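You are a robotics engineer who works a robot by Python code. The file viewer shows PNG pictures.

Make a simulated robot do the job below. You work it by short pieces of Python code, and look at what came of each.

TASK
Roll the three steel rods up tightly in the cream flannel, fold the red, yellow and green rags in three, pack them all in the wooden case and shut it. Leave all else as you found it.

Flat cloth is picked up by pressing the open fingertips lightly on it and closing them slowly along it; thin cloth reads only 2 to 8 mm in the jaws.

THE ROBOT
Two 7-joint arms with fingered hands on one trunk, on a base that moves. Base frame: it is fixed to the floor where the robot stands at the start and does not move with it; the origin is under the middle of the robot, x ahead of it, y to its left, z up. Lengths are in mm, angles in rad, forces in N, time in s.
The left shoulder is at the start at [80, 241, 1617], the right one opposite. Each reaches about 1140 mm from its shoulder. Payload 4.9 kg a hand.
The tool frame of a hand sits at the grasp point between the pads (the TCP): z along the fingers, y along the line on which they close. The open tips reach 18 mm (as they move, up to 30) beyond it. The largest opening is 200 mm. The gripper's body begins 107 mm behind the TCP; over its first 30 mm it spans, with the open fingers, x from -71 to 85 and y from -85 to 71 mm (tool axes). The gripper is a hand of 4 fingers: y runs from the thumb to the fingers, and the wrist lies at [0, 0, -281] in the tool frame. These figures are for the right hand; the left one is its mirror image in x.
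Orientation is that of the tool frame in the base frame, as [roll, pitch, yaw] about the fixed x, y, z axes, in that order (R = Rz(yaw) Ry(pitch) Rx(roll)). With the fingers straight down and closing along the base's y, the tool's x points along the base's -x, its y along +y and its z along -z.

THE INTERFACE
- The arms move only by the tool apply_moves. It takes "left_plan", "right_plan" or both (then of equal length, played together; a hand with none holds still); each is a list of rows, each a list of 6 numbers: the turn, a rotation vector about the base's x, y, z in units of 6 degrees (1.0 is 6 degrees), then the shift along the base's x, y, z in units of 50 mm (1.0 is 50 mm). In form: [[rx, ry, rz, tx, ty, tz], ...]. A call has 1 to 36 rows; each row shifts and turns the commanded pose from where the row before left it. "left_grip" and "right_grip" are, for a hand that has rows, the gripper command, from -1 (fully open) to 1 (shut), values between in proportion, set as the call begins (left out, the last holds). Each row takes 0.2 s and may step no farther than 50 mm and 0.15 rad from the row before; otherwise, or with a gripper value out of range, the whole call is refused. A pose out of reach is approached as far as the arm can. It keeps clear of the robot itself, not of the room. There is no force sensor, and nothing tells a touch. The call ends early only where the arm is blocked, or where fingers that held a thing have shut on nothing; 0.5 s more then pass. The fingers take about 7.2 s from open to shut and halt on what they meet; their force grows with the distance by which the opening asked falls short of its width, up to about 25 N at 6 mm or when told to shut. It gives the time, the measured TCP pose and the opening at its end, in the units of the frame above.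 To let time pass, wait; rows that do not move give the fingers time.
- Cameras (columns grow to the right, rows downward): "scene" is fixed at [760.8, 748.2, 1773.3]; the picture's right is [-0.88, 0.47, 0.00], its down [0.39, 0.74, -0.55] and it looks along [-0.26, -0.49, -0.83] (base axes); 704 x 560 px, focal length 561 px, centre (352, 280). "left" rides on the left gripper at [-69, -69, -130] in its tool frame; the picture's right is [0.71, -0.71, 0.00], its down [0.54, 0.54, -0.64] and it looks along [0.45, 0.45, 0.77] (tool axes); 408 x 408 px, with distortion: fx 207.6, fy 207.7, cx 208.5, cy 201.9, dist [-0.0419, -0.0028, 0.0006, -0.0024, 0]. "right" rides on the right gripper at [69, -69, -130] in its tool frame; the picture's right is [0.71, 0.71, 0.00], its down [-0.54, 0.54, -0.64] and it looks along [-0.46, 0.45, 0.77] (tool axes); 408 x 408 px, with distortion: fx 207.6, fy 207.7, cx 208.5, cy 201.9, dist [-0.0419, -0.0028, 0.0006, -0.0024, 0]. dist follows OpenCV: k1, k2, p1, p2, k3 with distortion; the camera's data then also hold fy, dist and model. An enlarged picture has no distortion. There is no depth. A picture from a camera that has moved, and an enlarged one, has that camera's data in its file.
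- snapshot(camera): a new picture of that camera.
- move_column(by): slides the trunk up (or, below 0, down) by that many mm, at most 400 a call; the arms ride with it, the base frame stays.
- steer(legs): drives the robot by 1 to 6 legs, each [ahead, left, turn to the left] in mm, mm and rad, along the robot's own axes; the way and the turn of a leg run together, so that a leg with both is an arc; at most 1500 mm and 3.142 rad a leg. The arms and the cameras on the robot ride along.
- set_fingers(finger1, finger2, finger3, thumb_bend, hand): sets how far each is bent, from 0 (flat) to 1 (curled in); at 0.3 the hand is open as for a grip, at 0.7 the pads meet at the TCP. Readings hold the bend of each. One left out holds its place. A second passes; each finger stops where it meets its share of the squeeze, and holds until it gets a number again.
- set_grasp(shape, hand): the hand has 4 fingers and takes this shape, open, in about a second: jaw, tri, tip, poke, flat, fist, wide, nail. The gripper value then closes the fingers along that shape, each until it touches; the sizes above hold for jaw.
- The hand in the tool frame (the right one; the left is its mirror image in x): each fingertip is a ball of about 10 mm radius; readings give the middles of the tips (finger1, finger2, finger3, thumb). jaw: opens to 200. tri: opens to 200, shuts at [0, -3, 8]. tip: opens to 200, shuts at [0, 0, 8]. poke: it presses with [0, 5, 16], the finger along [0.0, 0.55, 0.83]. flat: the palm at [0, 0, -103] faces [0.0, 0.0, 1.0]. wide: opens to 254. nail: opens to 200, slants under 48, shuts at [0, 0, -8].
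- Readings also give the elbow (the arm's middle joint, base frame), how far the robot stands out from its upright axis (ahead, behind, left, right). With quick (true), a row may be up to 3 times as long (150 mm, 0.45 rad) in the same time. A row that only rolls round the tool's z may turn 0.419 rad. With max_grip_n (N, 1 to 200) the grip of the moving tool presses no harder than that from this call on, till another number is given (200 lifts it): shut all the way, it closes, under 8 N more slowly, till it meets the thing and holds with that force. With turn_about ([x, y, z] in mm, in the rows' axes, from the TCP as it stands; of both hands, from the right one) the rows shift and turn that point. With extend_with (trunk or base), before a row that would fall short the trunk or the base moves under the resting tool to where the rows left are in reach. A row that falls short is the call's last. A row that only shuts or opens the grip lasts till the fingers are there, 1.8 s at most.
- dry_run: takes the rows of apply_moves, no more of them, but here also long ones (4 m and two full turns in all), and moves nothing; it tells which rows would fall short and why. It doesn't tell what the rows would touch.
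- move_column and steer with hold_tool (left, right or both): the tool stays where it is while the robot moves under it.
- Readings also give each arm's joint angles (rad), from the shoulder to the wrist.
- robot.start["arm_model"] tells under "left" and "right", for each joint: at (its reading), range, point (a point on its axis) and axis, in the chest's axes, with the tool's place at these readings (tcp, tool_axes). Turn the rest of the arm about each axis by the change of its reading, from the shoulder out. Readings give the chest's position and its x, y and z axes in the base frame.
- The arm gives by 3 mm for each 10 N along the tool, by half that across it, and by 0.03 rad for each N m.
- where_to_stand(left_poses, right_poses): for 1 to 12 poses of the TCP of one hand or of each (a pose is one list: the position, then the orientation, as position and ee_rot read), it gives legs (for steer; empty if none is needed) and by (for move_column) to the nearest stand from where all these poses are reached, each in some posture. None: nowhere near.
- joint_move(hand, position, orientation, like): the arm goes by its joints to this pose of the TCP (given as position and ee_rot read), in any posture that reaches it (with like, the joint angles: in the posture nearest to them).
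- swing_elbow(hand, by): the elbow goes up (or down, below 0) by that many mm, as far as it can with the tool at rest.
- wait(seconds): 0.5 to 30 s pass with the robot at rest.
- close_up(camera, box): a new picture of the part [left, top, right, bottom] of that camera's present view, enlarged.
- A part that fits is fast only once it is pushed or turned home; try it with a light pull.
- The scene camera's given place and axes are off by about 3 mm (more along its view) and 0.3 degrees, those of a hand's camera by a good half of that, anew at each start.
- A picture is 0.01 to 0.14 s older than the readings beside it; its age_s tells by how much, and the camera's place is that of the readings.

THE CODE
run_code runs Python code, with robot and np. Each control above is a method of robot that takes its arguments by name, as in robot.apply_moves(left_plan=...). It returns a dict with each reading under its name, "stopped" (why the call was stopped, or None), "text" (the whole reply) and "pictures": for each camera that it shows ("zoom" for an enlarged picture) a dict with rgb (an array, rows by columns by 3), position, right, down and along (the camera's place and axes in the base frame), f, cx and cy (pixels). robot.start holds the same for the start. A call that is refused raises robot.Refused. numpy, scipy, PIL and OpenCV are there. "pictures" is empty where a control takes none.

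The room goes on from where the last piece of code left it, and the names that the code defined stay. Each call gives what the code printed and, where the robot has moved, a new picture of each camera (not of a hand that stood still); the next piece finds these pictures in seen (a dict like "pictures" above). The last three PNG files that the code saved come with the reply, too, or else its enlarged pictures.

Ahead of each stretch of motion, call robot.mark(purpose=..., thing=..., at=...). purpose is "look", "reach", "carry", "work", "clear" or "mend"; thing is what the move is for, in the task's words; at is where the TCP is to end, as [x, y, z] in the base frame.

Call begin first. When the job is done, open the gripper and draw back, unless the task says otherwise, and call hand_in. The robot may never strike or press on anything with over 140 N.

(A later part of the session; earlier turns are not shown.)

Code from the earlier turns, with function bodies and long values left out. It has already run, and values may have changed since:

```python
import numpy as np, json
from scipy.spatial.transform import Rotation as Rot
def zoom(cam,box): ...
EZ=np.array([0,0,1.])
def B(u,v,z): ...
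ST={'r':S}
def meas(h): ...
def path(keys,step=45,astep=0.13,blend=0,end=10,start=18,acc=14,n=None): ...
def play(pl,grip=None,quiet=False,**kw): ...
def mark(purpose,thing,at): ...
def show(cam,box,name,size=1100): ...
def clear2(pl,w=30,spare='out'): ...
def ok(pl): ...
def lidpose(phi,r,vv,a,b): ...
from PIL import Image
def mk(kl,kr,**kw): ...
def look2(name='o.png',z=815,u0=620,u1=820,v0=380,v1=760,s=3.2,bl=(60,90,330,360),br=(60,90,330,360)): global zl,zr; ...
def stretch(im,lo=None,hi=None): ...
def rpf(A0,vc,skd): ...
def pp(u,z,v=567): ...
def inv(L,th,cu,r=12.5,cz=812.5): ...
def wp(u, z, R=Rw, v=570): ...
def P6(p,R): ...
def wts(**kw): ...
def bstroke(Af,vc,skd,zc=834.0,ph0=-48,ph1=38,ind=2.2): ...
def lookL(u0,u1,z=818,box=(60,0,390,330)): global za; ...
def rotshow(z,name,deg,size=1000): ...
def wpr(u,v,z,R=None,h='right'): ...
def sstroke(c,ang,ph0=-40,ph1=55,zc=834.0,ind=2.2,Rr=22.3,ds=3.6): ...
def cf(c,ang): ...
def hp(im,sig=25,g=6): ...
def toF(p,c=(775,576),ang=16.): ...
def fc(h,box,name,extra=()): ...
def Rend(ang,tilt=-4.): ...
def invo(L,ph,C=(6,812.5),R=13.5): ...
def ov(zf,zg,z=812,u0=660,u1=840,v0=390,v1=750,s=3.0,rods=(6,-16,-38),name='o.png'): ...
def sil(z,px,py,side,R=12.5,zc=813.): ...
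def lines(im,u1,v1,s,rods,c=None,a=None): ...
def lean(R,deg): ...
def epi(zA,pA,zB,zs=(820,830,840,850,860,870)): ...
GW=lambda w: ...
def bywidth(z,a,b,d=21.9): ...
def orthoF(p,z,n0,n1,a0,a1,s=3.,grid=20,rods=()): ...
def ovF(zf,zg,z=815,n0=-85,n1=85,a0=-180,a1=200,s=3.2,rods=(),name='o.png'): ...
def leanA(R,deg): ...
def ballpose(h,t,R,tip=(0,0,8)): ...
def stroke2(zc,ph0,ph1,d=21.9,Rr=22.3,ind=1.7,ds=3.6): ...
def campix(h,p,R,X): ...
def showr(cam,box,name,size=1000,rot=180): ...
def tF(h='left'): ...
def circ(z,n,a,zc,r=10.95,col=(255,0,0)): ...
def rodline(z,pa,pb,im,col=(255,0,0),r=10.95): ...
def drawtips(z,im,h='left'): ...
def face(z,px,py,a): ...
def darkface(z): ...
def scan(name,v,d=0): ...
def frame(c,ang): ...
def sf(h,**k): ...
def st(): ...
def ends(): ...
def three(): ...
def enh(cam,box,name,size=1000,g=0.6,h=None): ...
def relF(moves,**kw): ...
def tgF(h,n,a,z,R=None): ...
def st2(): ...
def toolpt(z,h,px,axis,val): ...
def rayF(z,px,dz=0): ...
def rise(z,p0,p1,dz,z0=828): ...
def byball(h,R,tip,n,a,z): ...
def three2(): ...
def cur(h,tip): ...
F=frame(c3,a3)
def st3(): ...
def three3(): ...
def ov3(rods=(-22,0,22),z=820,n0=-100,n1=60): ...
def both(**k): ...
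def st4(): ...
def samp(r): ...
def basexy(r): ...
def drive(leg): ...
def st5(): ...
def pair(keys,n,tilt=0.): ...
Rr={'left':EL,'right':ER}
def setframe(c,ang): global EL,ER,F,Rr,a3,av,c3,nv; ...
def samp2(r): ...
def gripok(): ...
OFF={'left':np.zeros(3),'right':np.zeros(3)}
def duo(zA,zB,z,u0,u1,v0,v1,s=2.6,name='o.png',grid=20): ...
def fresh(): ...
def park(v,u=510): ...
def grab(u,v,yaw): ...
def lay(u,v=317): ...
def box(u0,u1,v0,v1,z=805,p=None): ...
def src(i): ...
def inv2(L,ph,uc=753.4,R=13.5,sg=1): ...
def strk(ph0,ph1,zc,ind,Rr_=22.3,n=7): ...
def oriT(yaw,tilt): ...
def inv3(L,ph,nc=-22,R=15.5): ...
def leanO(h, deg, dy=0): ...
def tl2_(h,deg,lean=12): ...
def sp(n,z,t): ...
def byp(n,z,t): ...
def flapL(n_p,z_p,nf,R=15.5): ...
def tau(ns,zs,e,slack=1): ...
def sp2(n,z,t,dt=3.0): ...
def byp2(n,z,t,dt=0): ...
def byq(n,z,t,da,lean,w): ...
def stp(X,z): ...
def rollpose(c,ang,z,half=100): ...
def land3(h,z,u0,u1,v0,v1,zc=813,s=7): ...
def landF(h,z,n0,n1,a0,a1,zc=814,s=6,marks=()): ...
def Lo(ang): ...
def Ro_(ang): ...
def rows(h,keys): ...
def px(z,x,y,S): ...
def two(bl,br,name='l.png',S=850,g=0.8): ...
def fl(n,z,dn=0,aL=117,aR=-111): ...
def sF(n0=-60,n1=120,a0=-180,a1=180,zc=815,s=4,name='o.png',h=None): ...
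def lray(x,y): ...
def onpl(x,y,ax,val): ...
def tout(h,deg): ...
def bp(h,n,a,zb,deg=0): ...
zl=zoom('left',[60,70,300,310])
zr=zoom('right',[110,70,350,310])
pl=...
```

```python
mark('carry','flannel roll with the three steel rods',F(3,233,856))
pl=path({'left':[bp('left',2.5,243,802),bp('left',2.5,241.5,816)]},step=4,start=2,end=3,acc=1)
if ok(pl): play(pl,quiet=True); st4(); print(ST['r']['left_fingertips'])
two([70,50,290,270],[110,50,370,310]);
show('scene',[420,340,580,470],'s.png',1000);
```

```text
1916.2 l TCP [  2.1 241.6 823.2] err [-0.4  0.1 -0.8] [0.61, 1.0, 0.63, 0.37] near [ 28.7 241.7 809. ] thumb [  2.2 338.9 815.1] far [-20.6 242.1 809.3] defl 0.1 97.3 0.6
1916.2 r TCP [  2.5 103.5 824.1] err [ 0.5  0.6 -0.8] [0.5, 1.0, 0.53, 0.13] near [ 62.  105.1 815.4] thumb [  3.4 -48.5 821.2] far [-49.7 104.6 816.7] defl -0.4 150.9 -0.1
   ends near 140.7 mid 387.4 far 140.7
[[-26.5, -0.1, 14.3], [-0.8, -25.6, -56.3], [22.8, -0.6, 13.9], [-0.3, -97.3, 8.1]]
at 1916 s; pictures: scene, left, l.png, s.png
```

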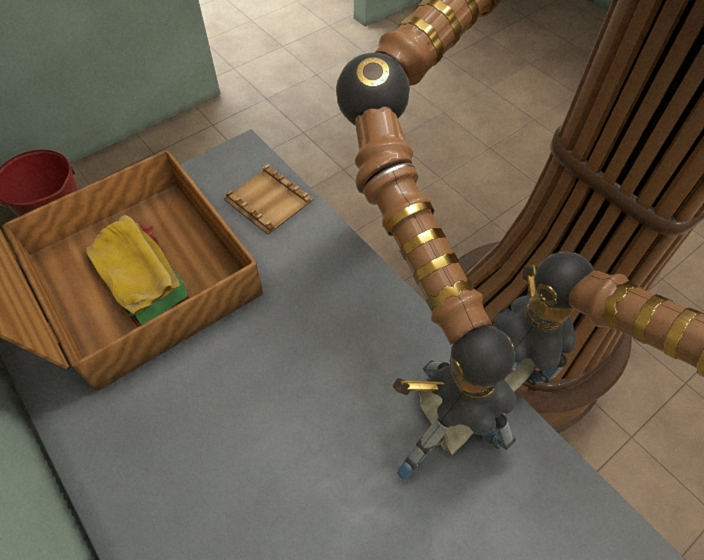

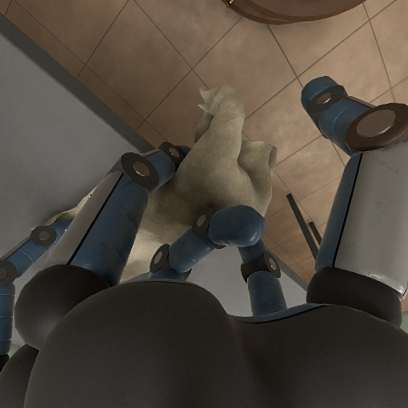

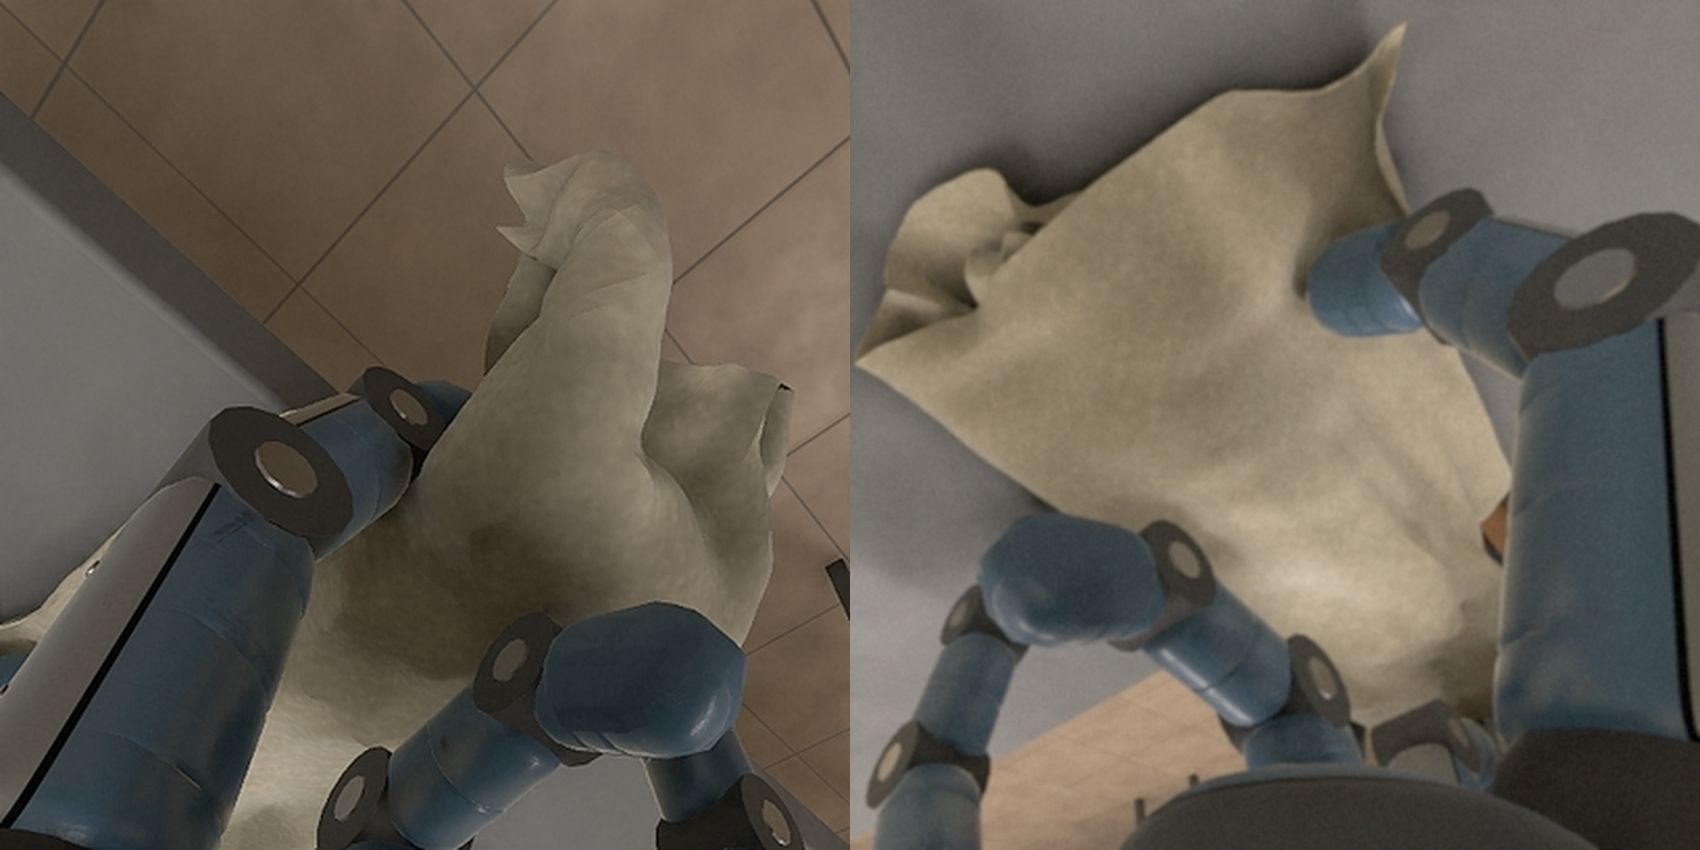

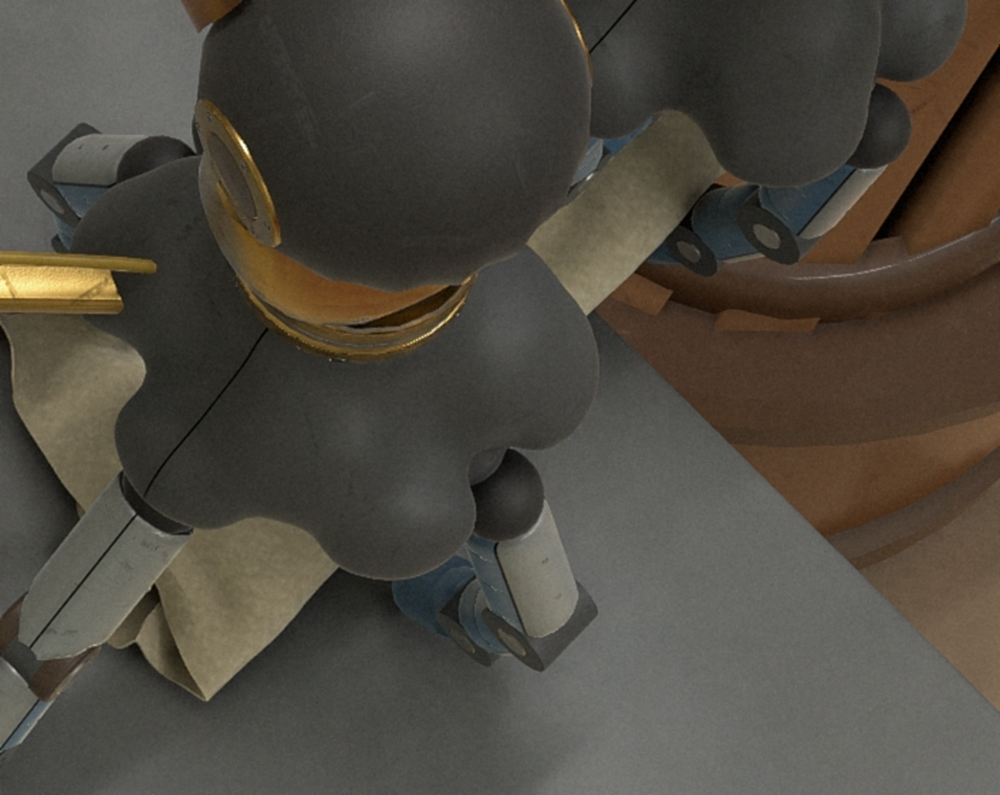

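```python
pl=path({'left':[bp('left',2.5,238.5,831),bp('left',2.5,233,848)],'right':[bp('right',2,104,816,9),bp('right',2,112,813.8,9.3)]},step=6,start=3,end=3,acc=2,blend=2)
print(clear2(pl,w=4))
if ok(pl): play(pl,quiet=True); st4(); print(ST['r']['left_fingertips'],ST['r']['right_fingertips'])
two([40,50,290,300],[110,50,370,310]);
show('scene',[420,340,580,470],'s.png',1000);
```

```text
[15, 14, 14, 12, 9, 6, 5]
1918.3 l TCP [  2.7 233.1 855.2] err [ 0.2  0.1 -0.8] [0.61, 1.0, 0.63, 0.37] near [ 30.5 234.6 842. ] thumb [  2.6 330.5 847.3] far [-19.1 233.8 842.1] defl 1.3 97.3 0.7
1918.3 r TCP [  1.8 111.4 821.2] err [-0.2  0.7 -0.5] [0.5, 1.0, 0.53, 0.13] near [ 61.3 113.2 812.5] thumb [  2.4 -40.4 815.1] far [-50.4 112.8 813.9] defl -0.4 150.9 -0.1
   ends near 128.7 mid 372.3 far 128.1
[[-27.8, -1.3, 13.3], [-0.8, -25.6, -56.3], [21.8, -0.7, 13.1], [-0.3, -97.3, 8.1]] [[59.5, 0.4, 8.8], [0.8, -25.5, -56.6], [-52.2, 0.1, 7.5], [0.8, -150.9, -18.3]]
at 1918 s; pictures: scene, right, left, l.png, s.png
```

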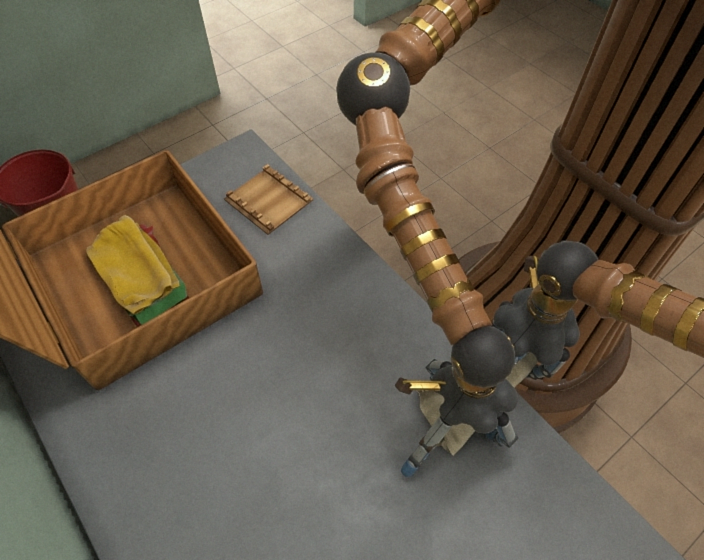

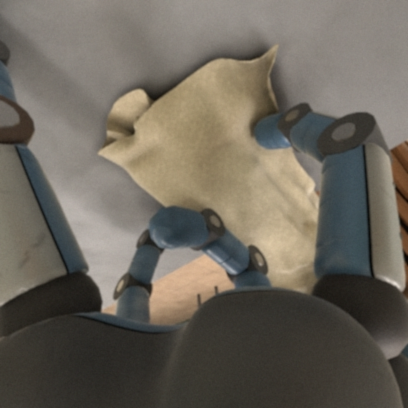

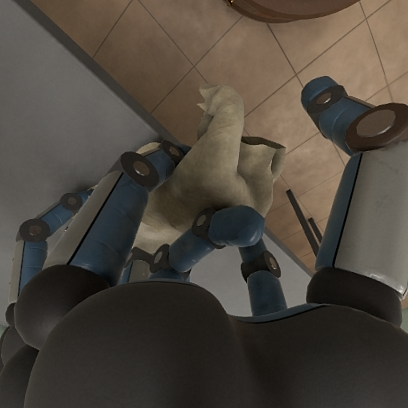

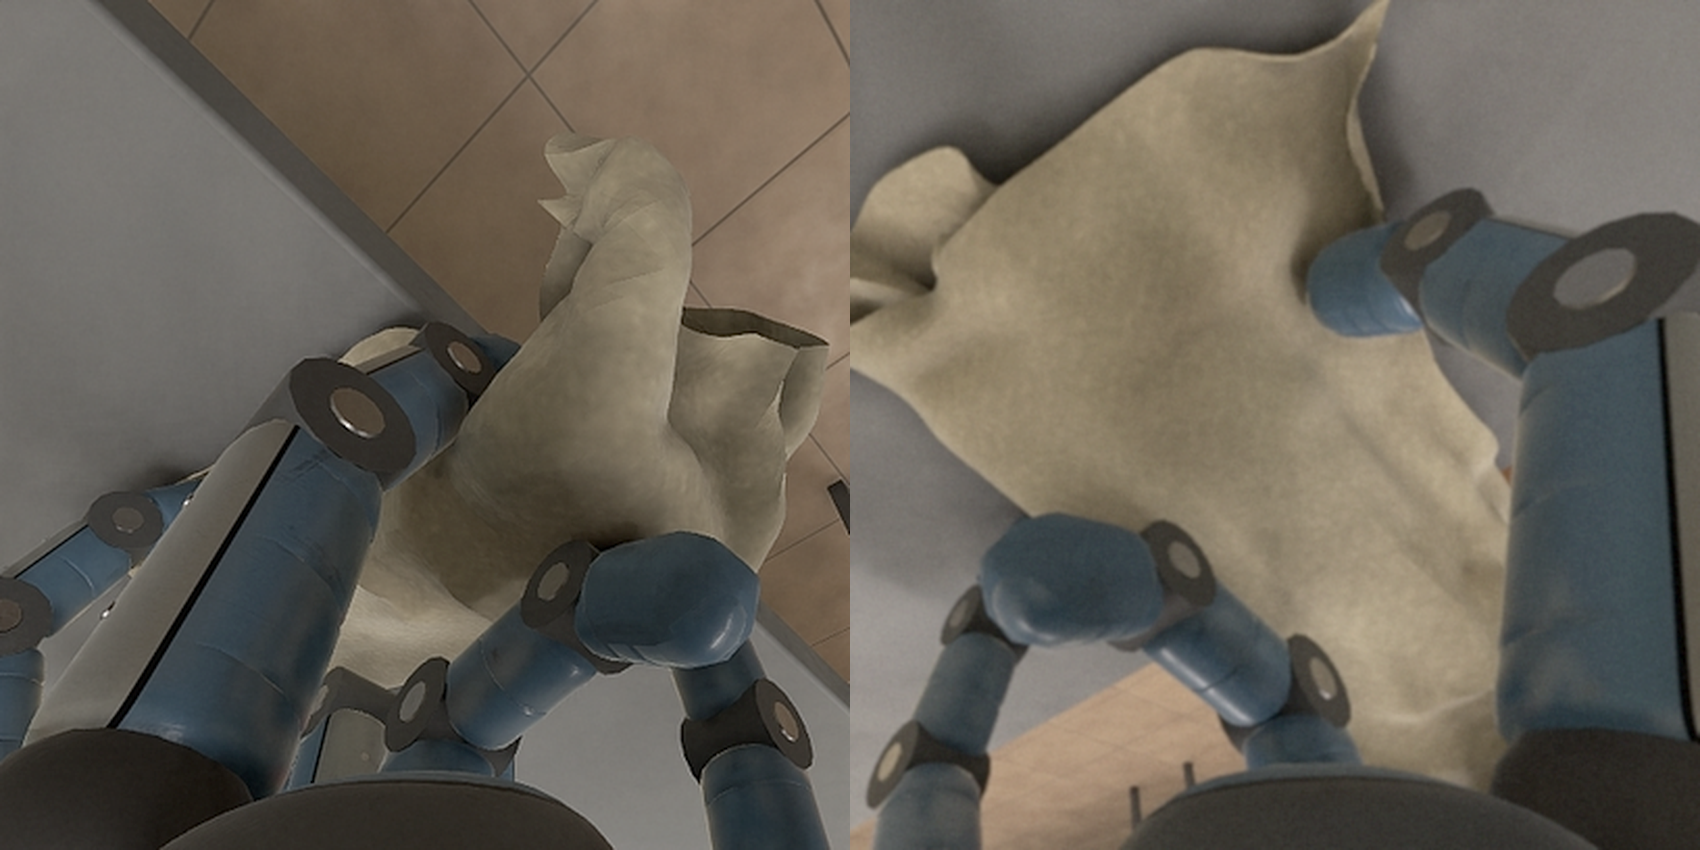

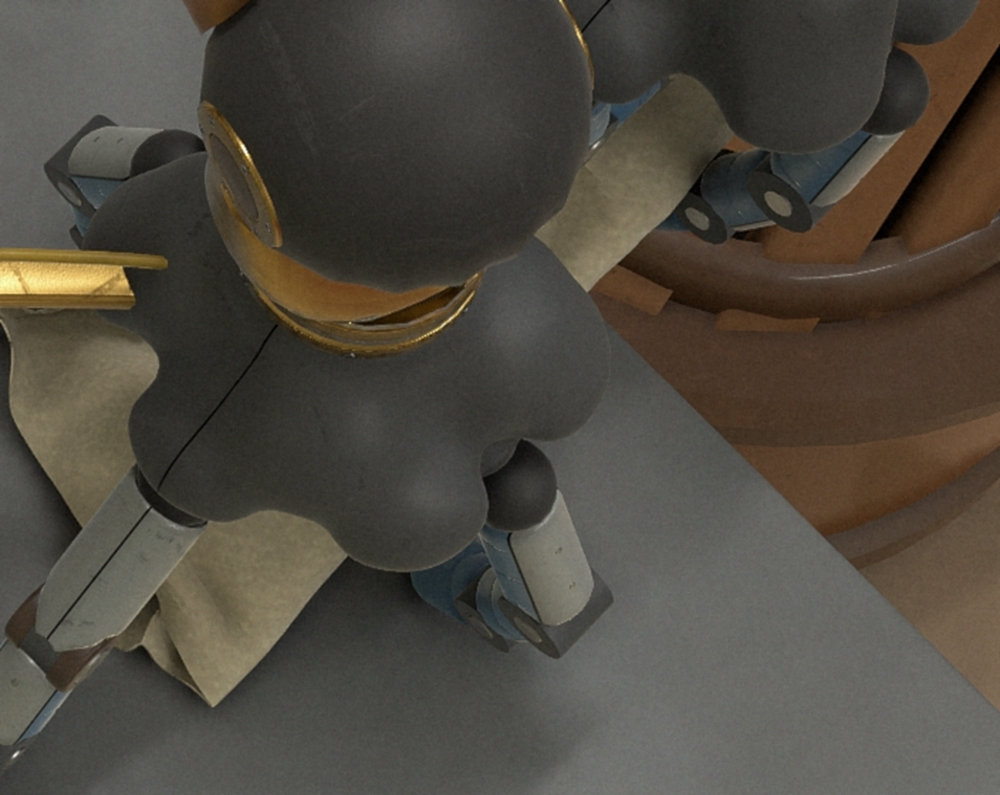

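```python
ST['r']=robot.set_fingers(hand='right',finger1=0.70,finger3=0.70); st4()
ST['r']=robot.wait(seconds=1.2); st4(); print(ST['r']['left_fingertips'],ST['r']['right_fingertips'])
two([40,50,290,300],[110,50,370,310]);
```

```text
1919.6 l TCP [  3.  233.4 855.1] err [ 0.5  0.4 -0.9] [0.6, 1.0, 0.64, 0.37] near [ 31.5 234.4 840.4] thumb [  2.9 330.7 847.2] far [-18.5 233.  842.1] defl 0.8 97.3 -0.4
1919.6 r TCP [  3.2 110.8 825.7] err [1.2 0.1 4. ] [0.52, 1.0, 0.59, 0.13] near [ 54.3 113.  812.6] thumb [  3.9 -41.1 820. ] far [-30.9 112.9 812.7] defl -0.1 150.9 -0.1
   ends near 126.6 mid 372.8 far 124.3
1920.9 l TCP [  2.7 233.6 855.3] err [ 0.2  0.6 -0.7] [0.6, 1.0, 0.65, 0.37] near [ 30.8 236.  840.1] thumb [  2.5 330.9 847.2] far [-16.9 232.  843.4] defl 2.3 97.3 -1.5
1920.9 r TCP [  1.8 110.2 828.6] err [-0.2 -0.5  6.9] [0.51, 1.0, 0.64, 0.13] near [ 54.2 113.2 811.5] thumb [  2.2 -41.7 823. ] far [-18.1 112.3 815.3] defl -0.2 150.9 -0.0
   ends near 128.2 mid 373.4 far 123.0
[[-28.1, -2.3, 15.3], [-0.8, -25.6, -56.3], [19.6, 1.5, 11.9], [-0.3, -97.3, 8.1]] [[51.9, 0.2, 18.8], [0.8, -25.5, -56.6], [-20.2, 0.0, 12.9], [0.8, -150.9, -18.3]]
at 1921 s; pictures: scene, right, l.png
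```

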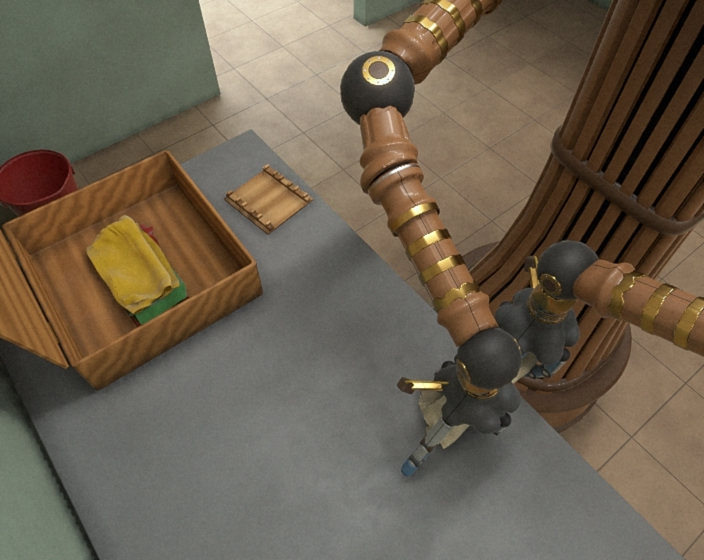

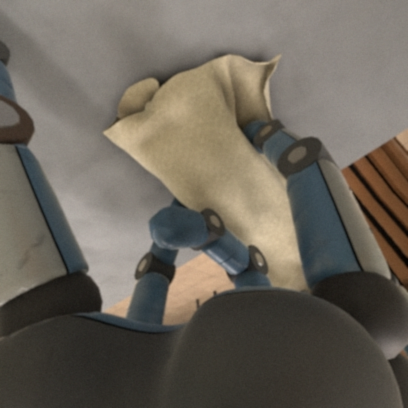

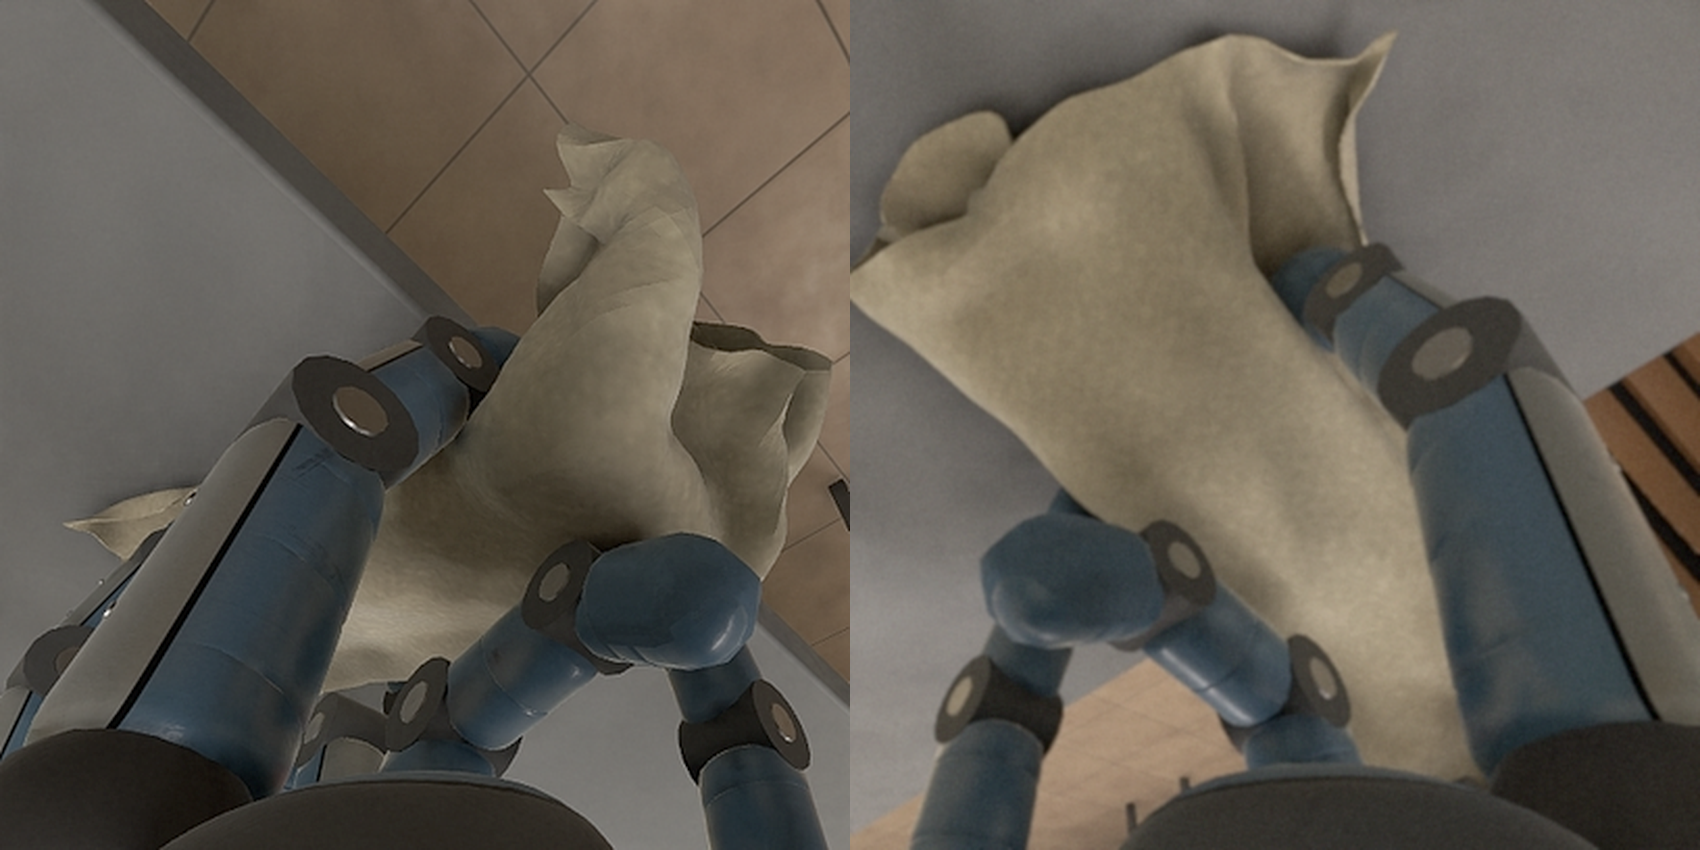

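```python
mark('mend','flannel roll with the three steel rods',F(16,112,822))
ST['r']=robot.set_fingers(hand='right',finger1=0.535,finger3=0.57); st4(); print(ST['r']['right_fingertips'])
pl=path({'right':[bp('right',15,112,814.8,9.3)]},step=6,start=4,end=3,acc=2)
play(pl,quiet=True); st4(); print(ST['r']['right_fingertips'])
zr=zoom('right',[110,70,350,310])
Image.fromarray(landF('right',zr,-50,90,20,190,zc=824,s=6)).save('l.png')
```

```text
1922.3 l TCP [  2.6 233.3 855.2] err [ 0.1  0.3 -0.8] [0.6, 1.0, 0.66, 0.37] near [ 31.8 233.2 839.9] thumb [  2.8 330.6 847.3] far [-15.  230.4 843.7] defl -0.1 97.3 -2.9
1922.3 r TCP [  1.5 111.3 822.8] err [-0.5  0.6  1.1] [0.51, 1.0, 0.59, 0.13] near [ 57.6 112.7 811.5] thumb [  2.1 -40.6 816.7] far [-34.1 113.3 812.7] defl 0.3 150.9 -0.4
   ends near 126.5 mid 372.5 far 122.6
[[56.1, -0.3, 11.5], [0.8, -25.5, -56.6], [-35.6, 0.4, 10.2], [0.8, -150.9, -18.3]]
1923.7 l TCP [  2.6 233.2 855.2] err [ 0.1  0.2 -0.8] [0.6, 1.0, 0.66, 0.37] near [ 31.8 233.2 839.9] thumb [  2.7 330.5 847.3] far [-15.  230.3 843.7] defl -0.1 97.3 -2.9
1923.7 r TCP [ 14.9 111.  822.1] err [-0.1  0.3 -0.6] [0.53, 1.0, 0.56, 0.13] near [ 67.7 111.9 815.1] thumb [ 15.5 -40.9 815.7] far [-30.2 112.7 813.6] defl 0.2 150.9 -0.2
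   ends near 128.9 mid 373.0 far 122.3
[[52.8, -0.2, 7.1], [0.8, -25.5, -56.6], [-45.1, 0.2, 8.6], [0.8, -150.9, -18.3]]
cam n,a,z [84. 23.] 940
at 1924 s; pictures: scene, right, l.png
```

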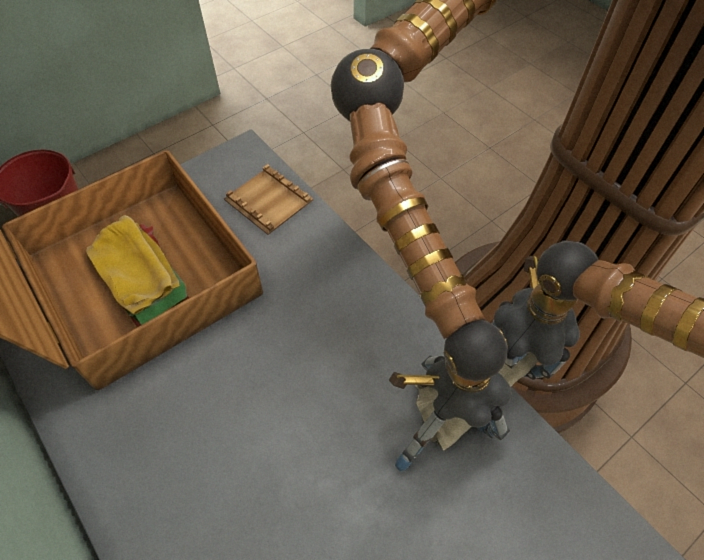

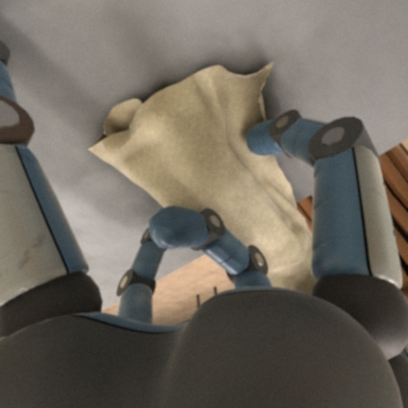

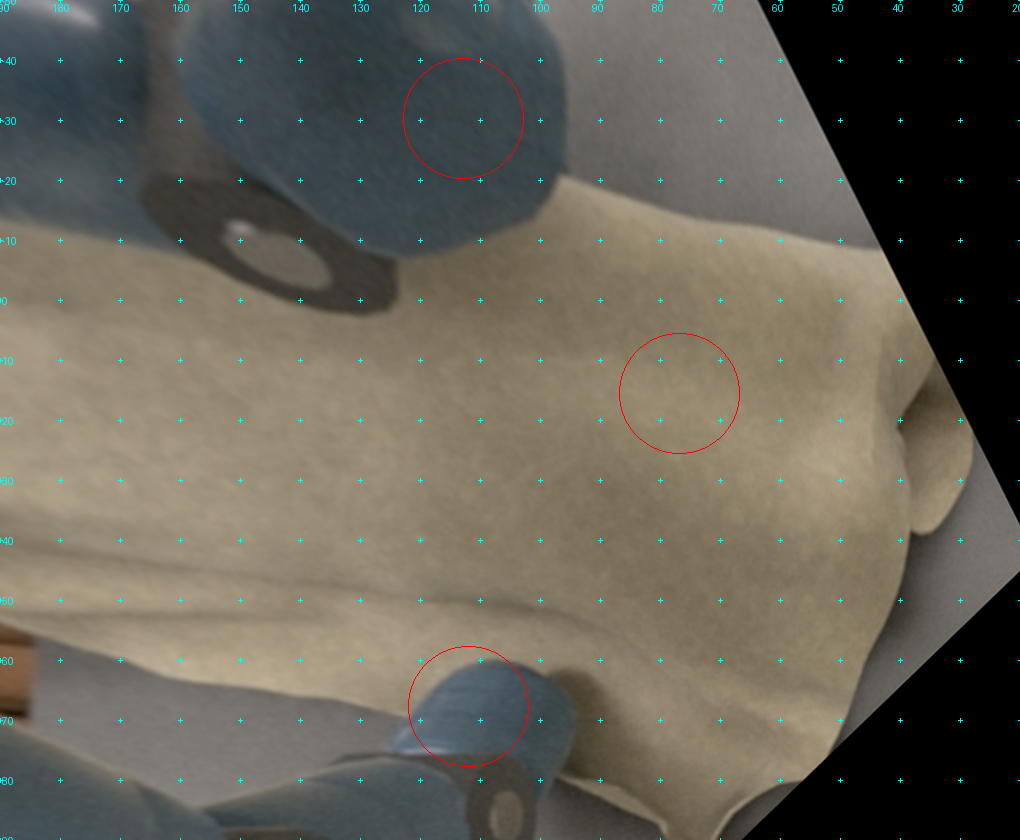

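```python
for b1,b3 in ((0.575,0.575),(0.607,0.607),(0.64,0.64)):
    ST['r']=robot.set_fingers(hand='right',finger1=b1,finger3=b3); t=tF('right'); print(t[0],t[2],ST['r']['right_fingertips'][0],ST['r']['right_fingertips'][2],round(meas('right')[0][2],1))
st4()
two([40,50,290,300],[110,50,370,310]);
```

```text
[56.5, 112.3, 814.2] [-27.3, 112.3, 813.6] [41.7, 0.0, 7.9] [-42.1, -0.3, 8.5] 822.0
[51.4, 113.1, 813.0] [-19.5, 112.6, 814.5] [36.3, 0.6, 9.1] [-34.6, 0.3, 7.5] 821.9
[46.7, 112.8, 813.1] [-12.8, 114.2, 812.2] [31.4, 0.1, 9.7] [-28.1, 1.3, 10.3] 822.4
1926.7 l TCP [  2.6 233.1 855.1] err [ 0.1  0.1 -0.9] [0.6, 1.0, 0.66, 0.37] near [ 31.8 233.1 839.7] thumb [  2.7 330.4 847.2] far [-15.5 229.7 843.6] defl -0.1 97.3 -3.4
1926.7 r TCP [ 15.2 111.2 822.4] err [ 0.2  0.5 -0.3] [0.6, 1.0, 0.62, 0.13] near [ 46.7 112.8 813.1] thumb [ 15.9 -40.7 816. ] far [-12.8 114.2 812.2] defl -0.1 150.9 -1.3
   ends near 124.1 mid 372.6 far 119.7
at 1927 s; pictures: scene, right, l.png
```

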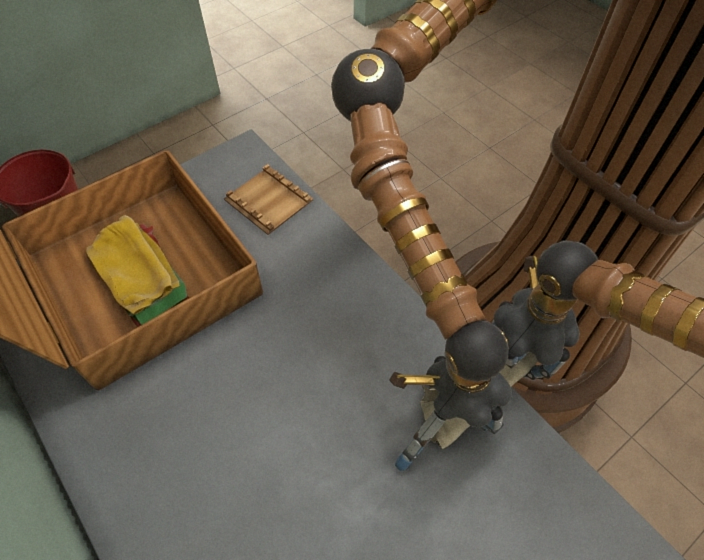

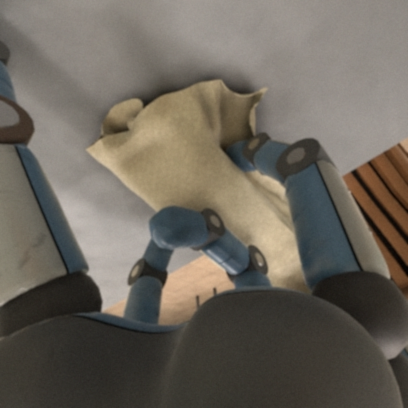

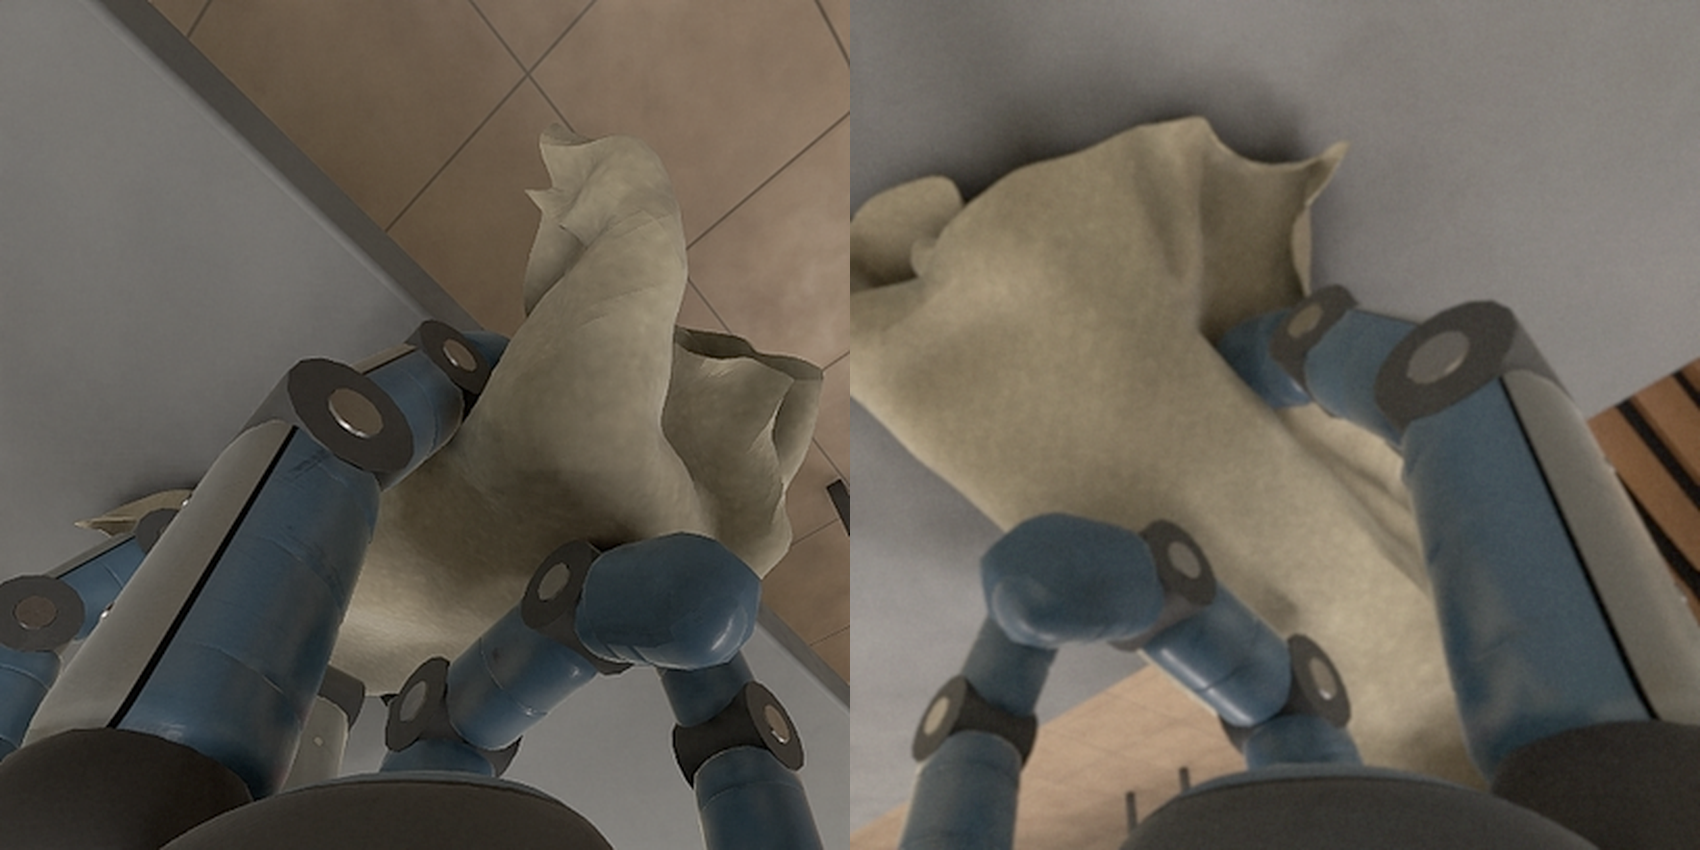

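```python
ST['r']=robot.set_fingers(hand='right',finger1=0.70,finger3=0.70); st4()
mark('carry','flannel roll with the three steel rods',F(10,104,856))
pl=path({'right':[bp('right',14.5,110.5,822,9.3),bp('right',13,108,832,9)],'left':[bp('left',3,233,848),bp('left',4,233,848,2)]},step=4,start=2,end=3,acc=1)
print(clear2(pl,w=4))
if ok(pl): play(pl,quiet=True); st4(); print(ST['r']['left_fingertips'],ST['r']['right_fingertips'])
two([40,50,290,300],[110,50,370,310]);
```

```text
1928.1 l TCP [  2.5 233.4 855.2] err [ 0.   0.4 -0.8] [0.6, 1.0, 0.68, 0.37] near [ 31.4 234.4 840.2] thumb [  2.8 330.7 847.3] far [-12.9 225.8 846. ] defl 1.0 97.3 -7.6
1928.1 r TCP [ 15.1 110.9 824.1] err [0.1 0.2 1.4] [0.6, 1.0, 0.63, 0.13] near [ 45.9 113.1 813.3] thumb [ 15.8 -41.  818. ] far [-10.3 113.4 813.2] defl -0.5 150.9 -0.8
   ends near 125.1 mid 373.1 far 117.1
[7, 6, 7, 8, 8, 9]
1929.8 l TCP [  4.5 233.3 855. ] err [ 0.5  0.  -1. ] [0.62, 1.0, 0.71, 0.37] near [ 29.  232.4 841.3] thumb [  5.1 330.3 844. ] far [ -6.9 221.6 850.6] defl -0.4 97.3 -11.6
1929.8 r TCP [ 12.8 107.7 838.9] err [-0.2  1.  -1. ] [0.61, 1.0, 0.64, 0.13] near [ 43.2 110.5 825.8] thumb [ 13.4 -44.2 832.5] far [ -8.3 108.6 828.1] defl -0.7 150.9 0.9
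   ends near 123.7 mid 374.8 far 115.2
[[-24.5, 0.4, 13.7], [-0.1, -26.3, -58.0], [11.4, 11.6, 4.8], [-0.3, -97.3, 8.1]] [[30.4, 0.7, 13.4], [0.8, -25.5, -56.6], [-21.1, -0.9, 10.8], [0.8, -150.9, -18.3]]
at 1930 s; pictures: scene, right, l.png
```

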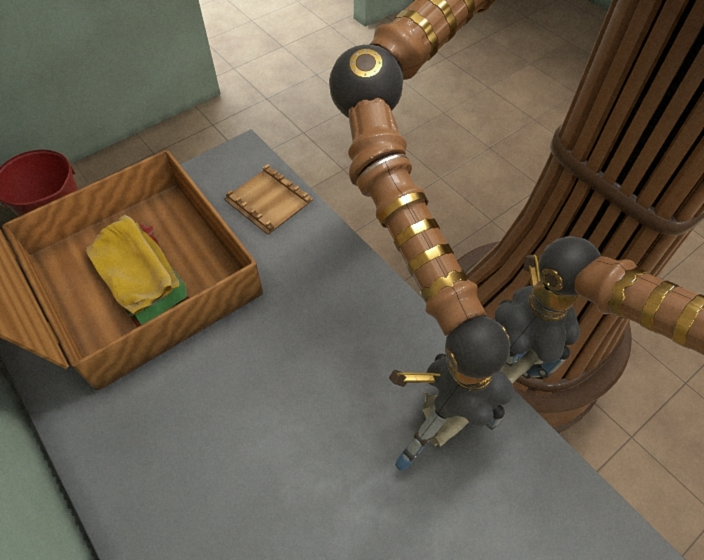

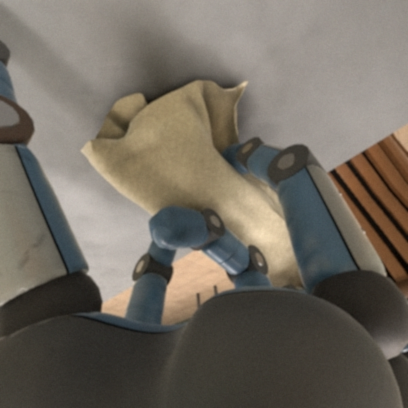

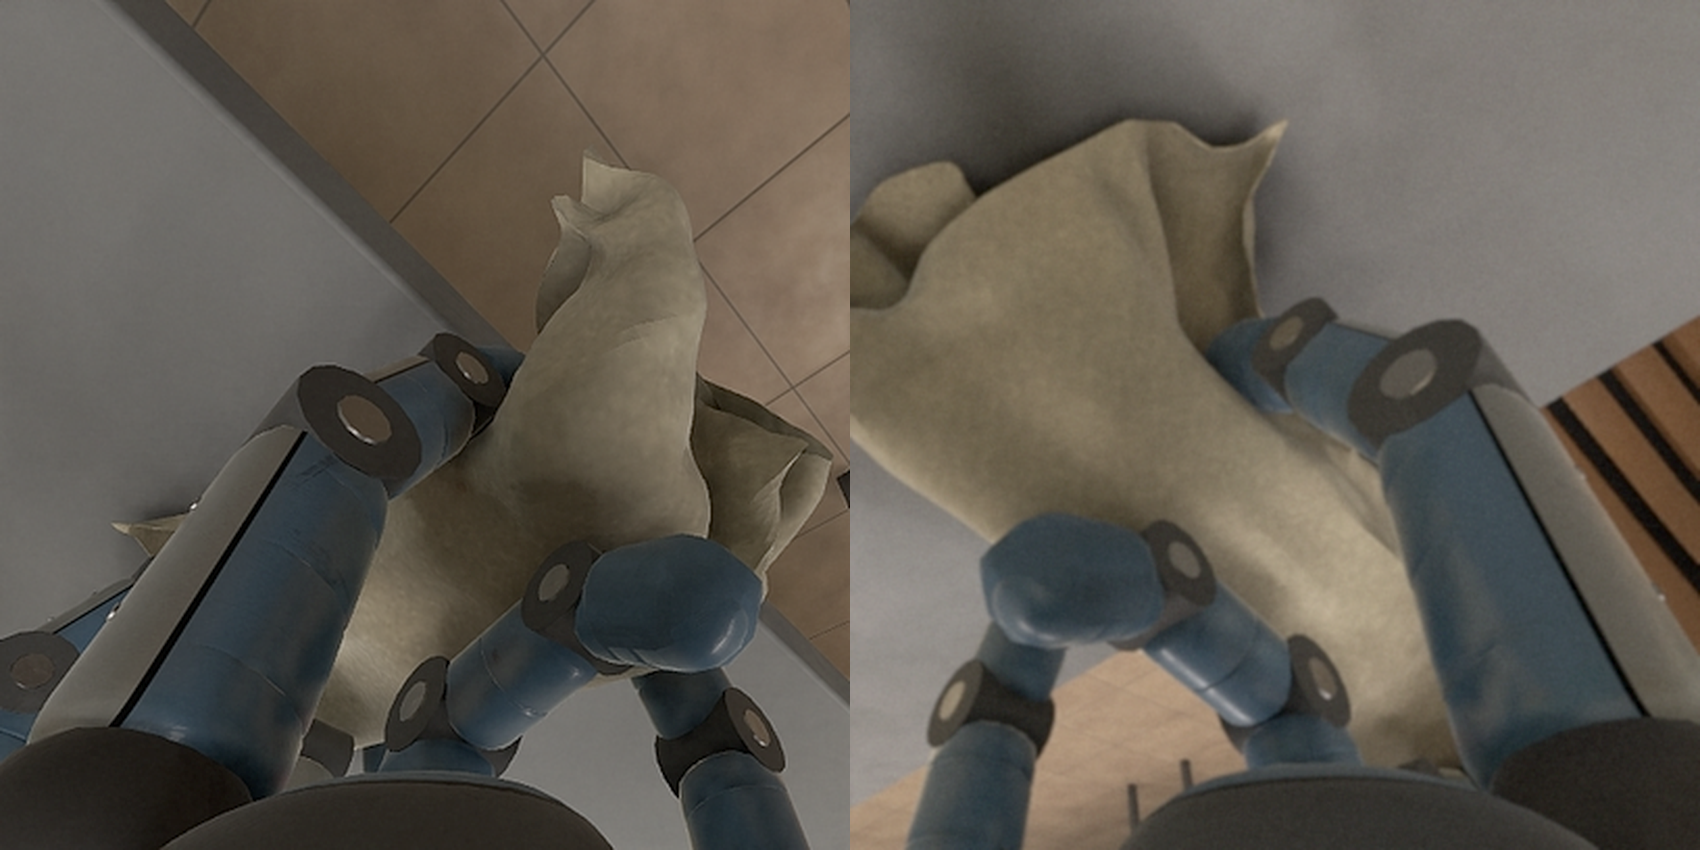

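```python
zl,zr=two([0,40,300,340],[90,60,370,340],S=900,g=0.65)
show('scene',[400,340,580,490],'s.png',1100);
```

```text
at 1930 s; pictures: l.png, s.png
```

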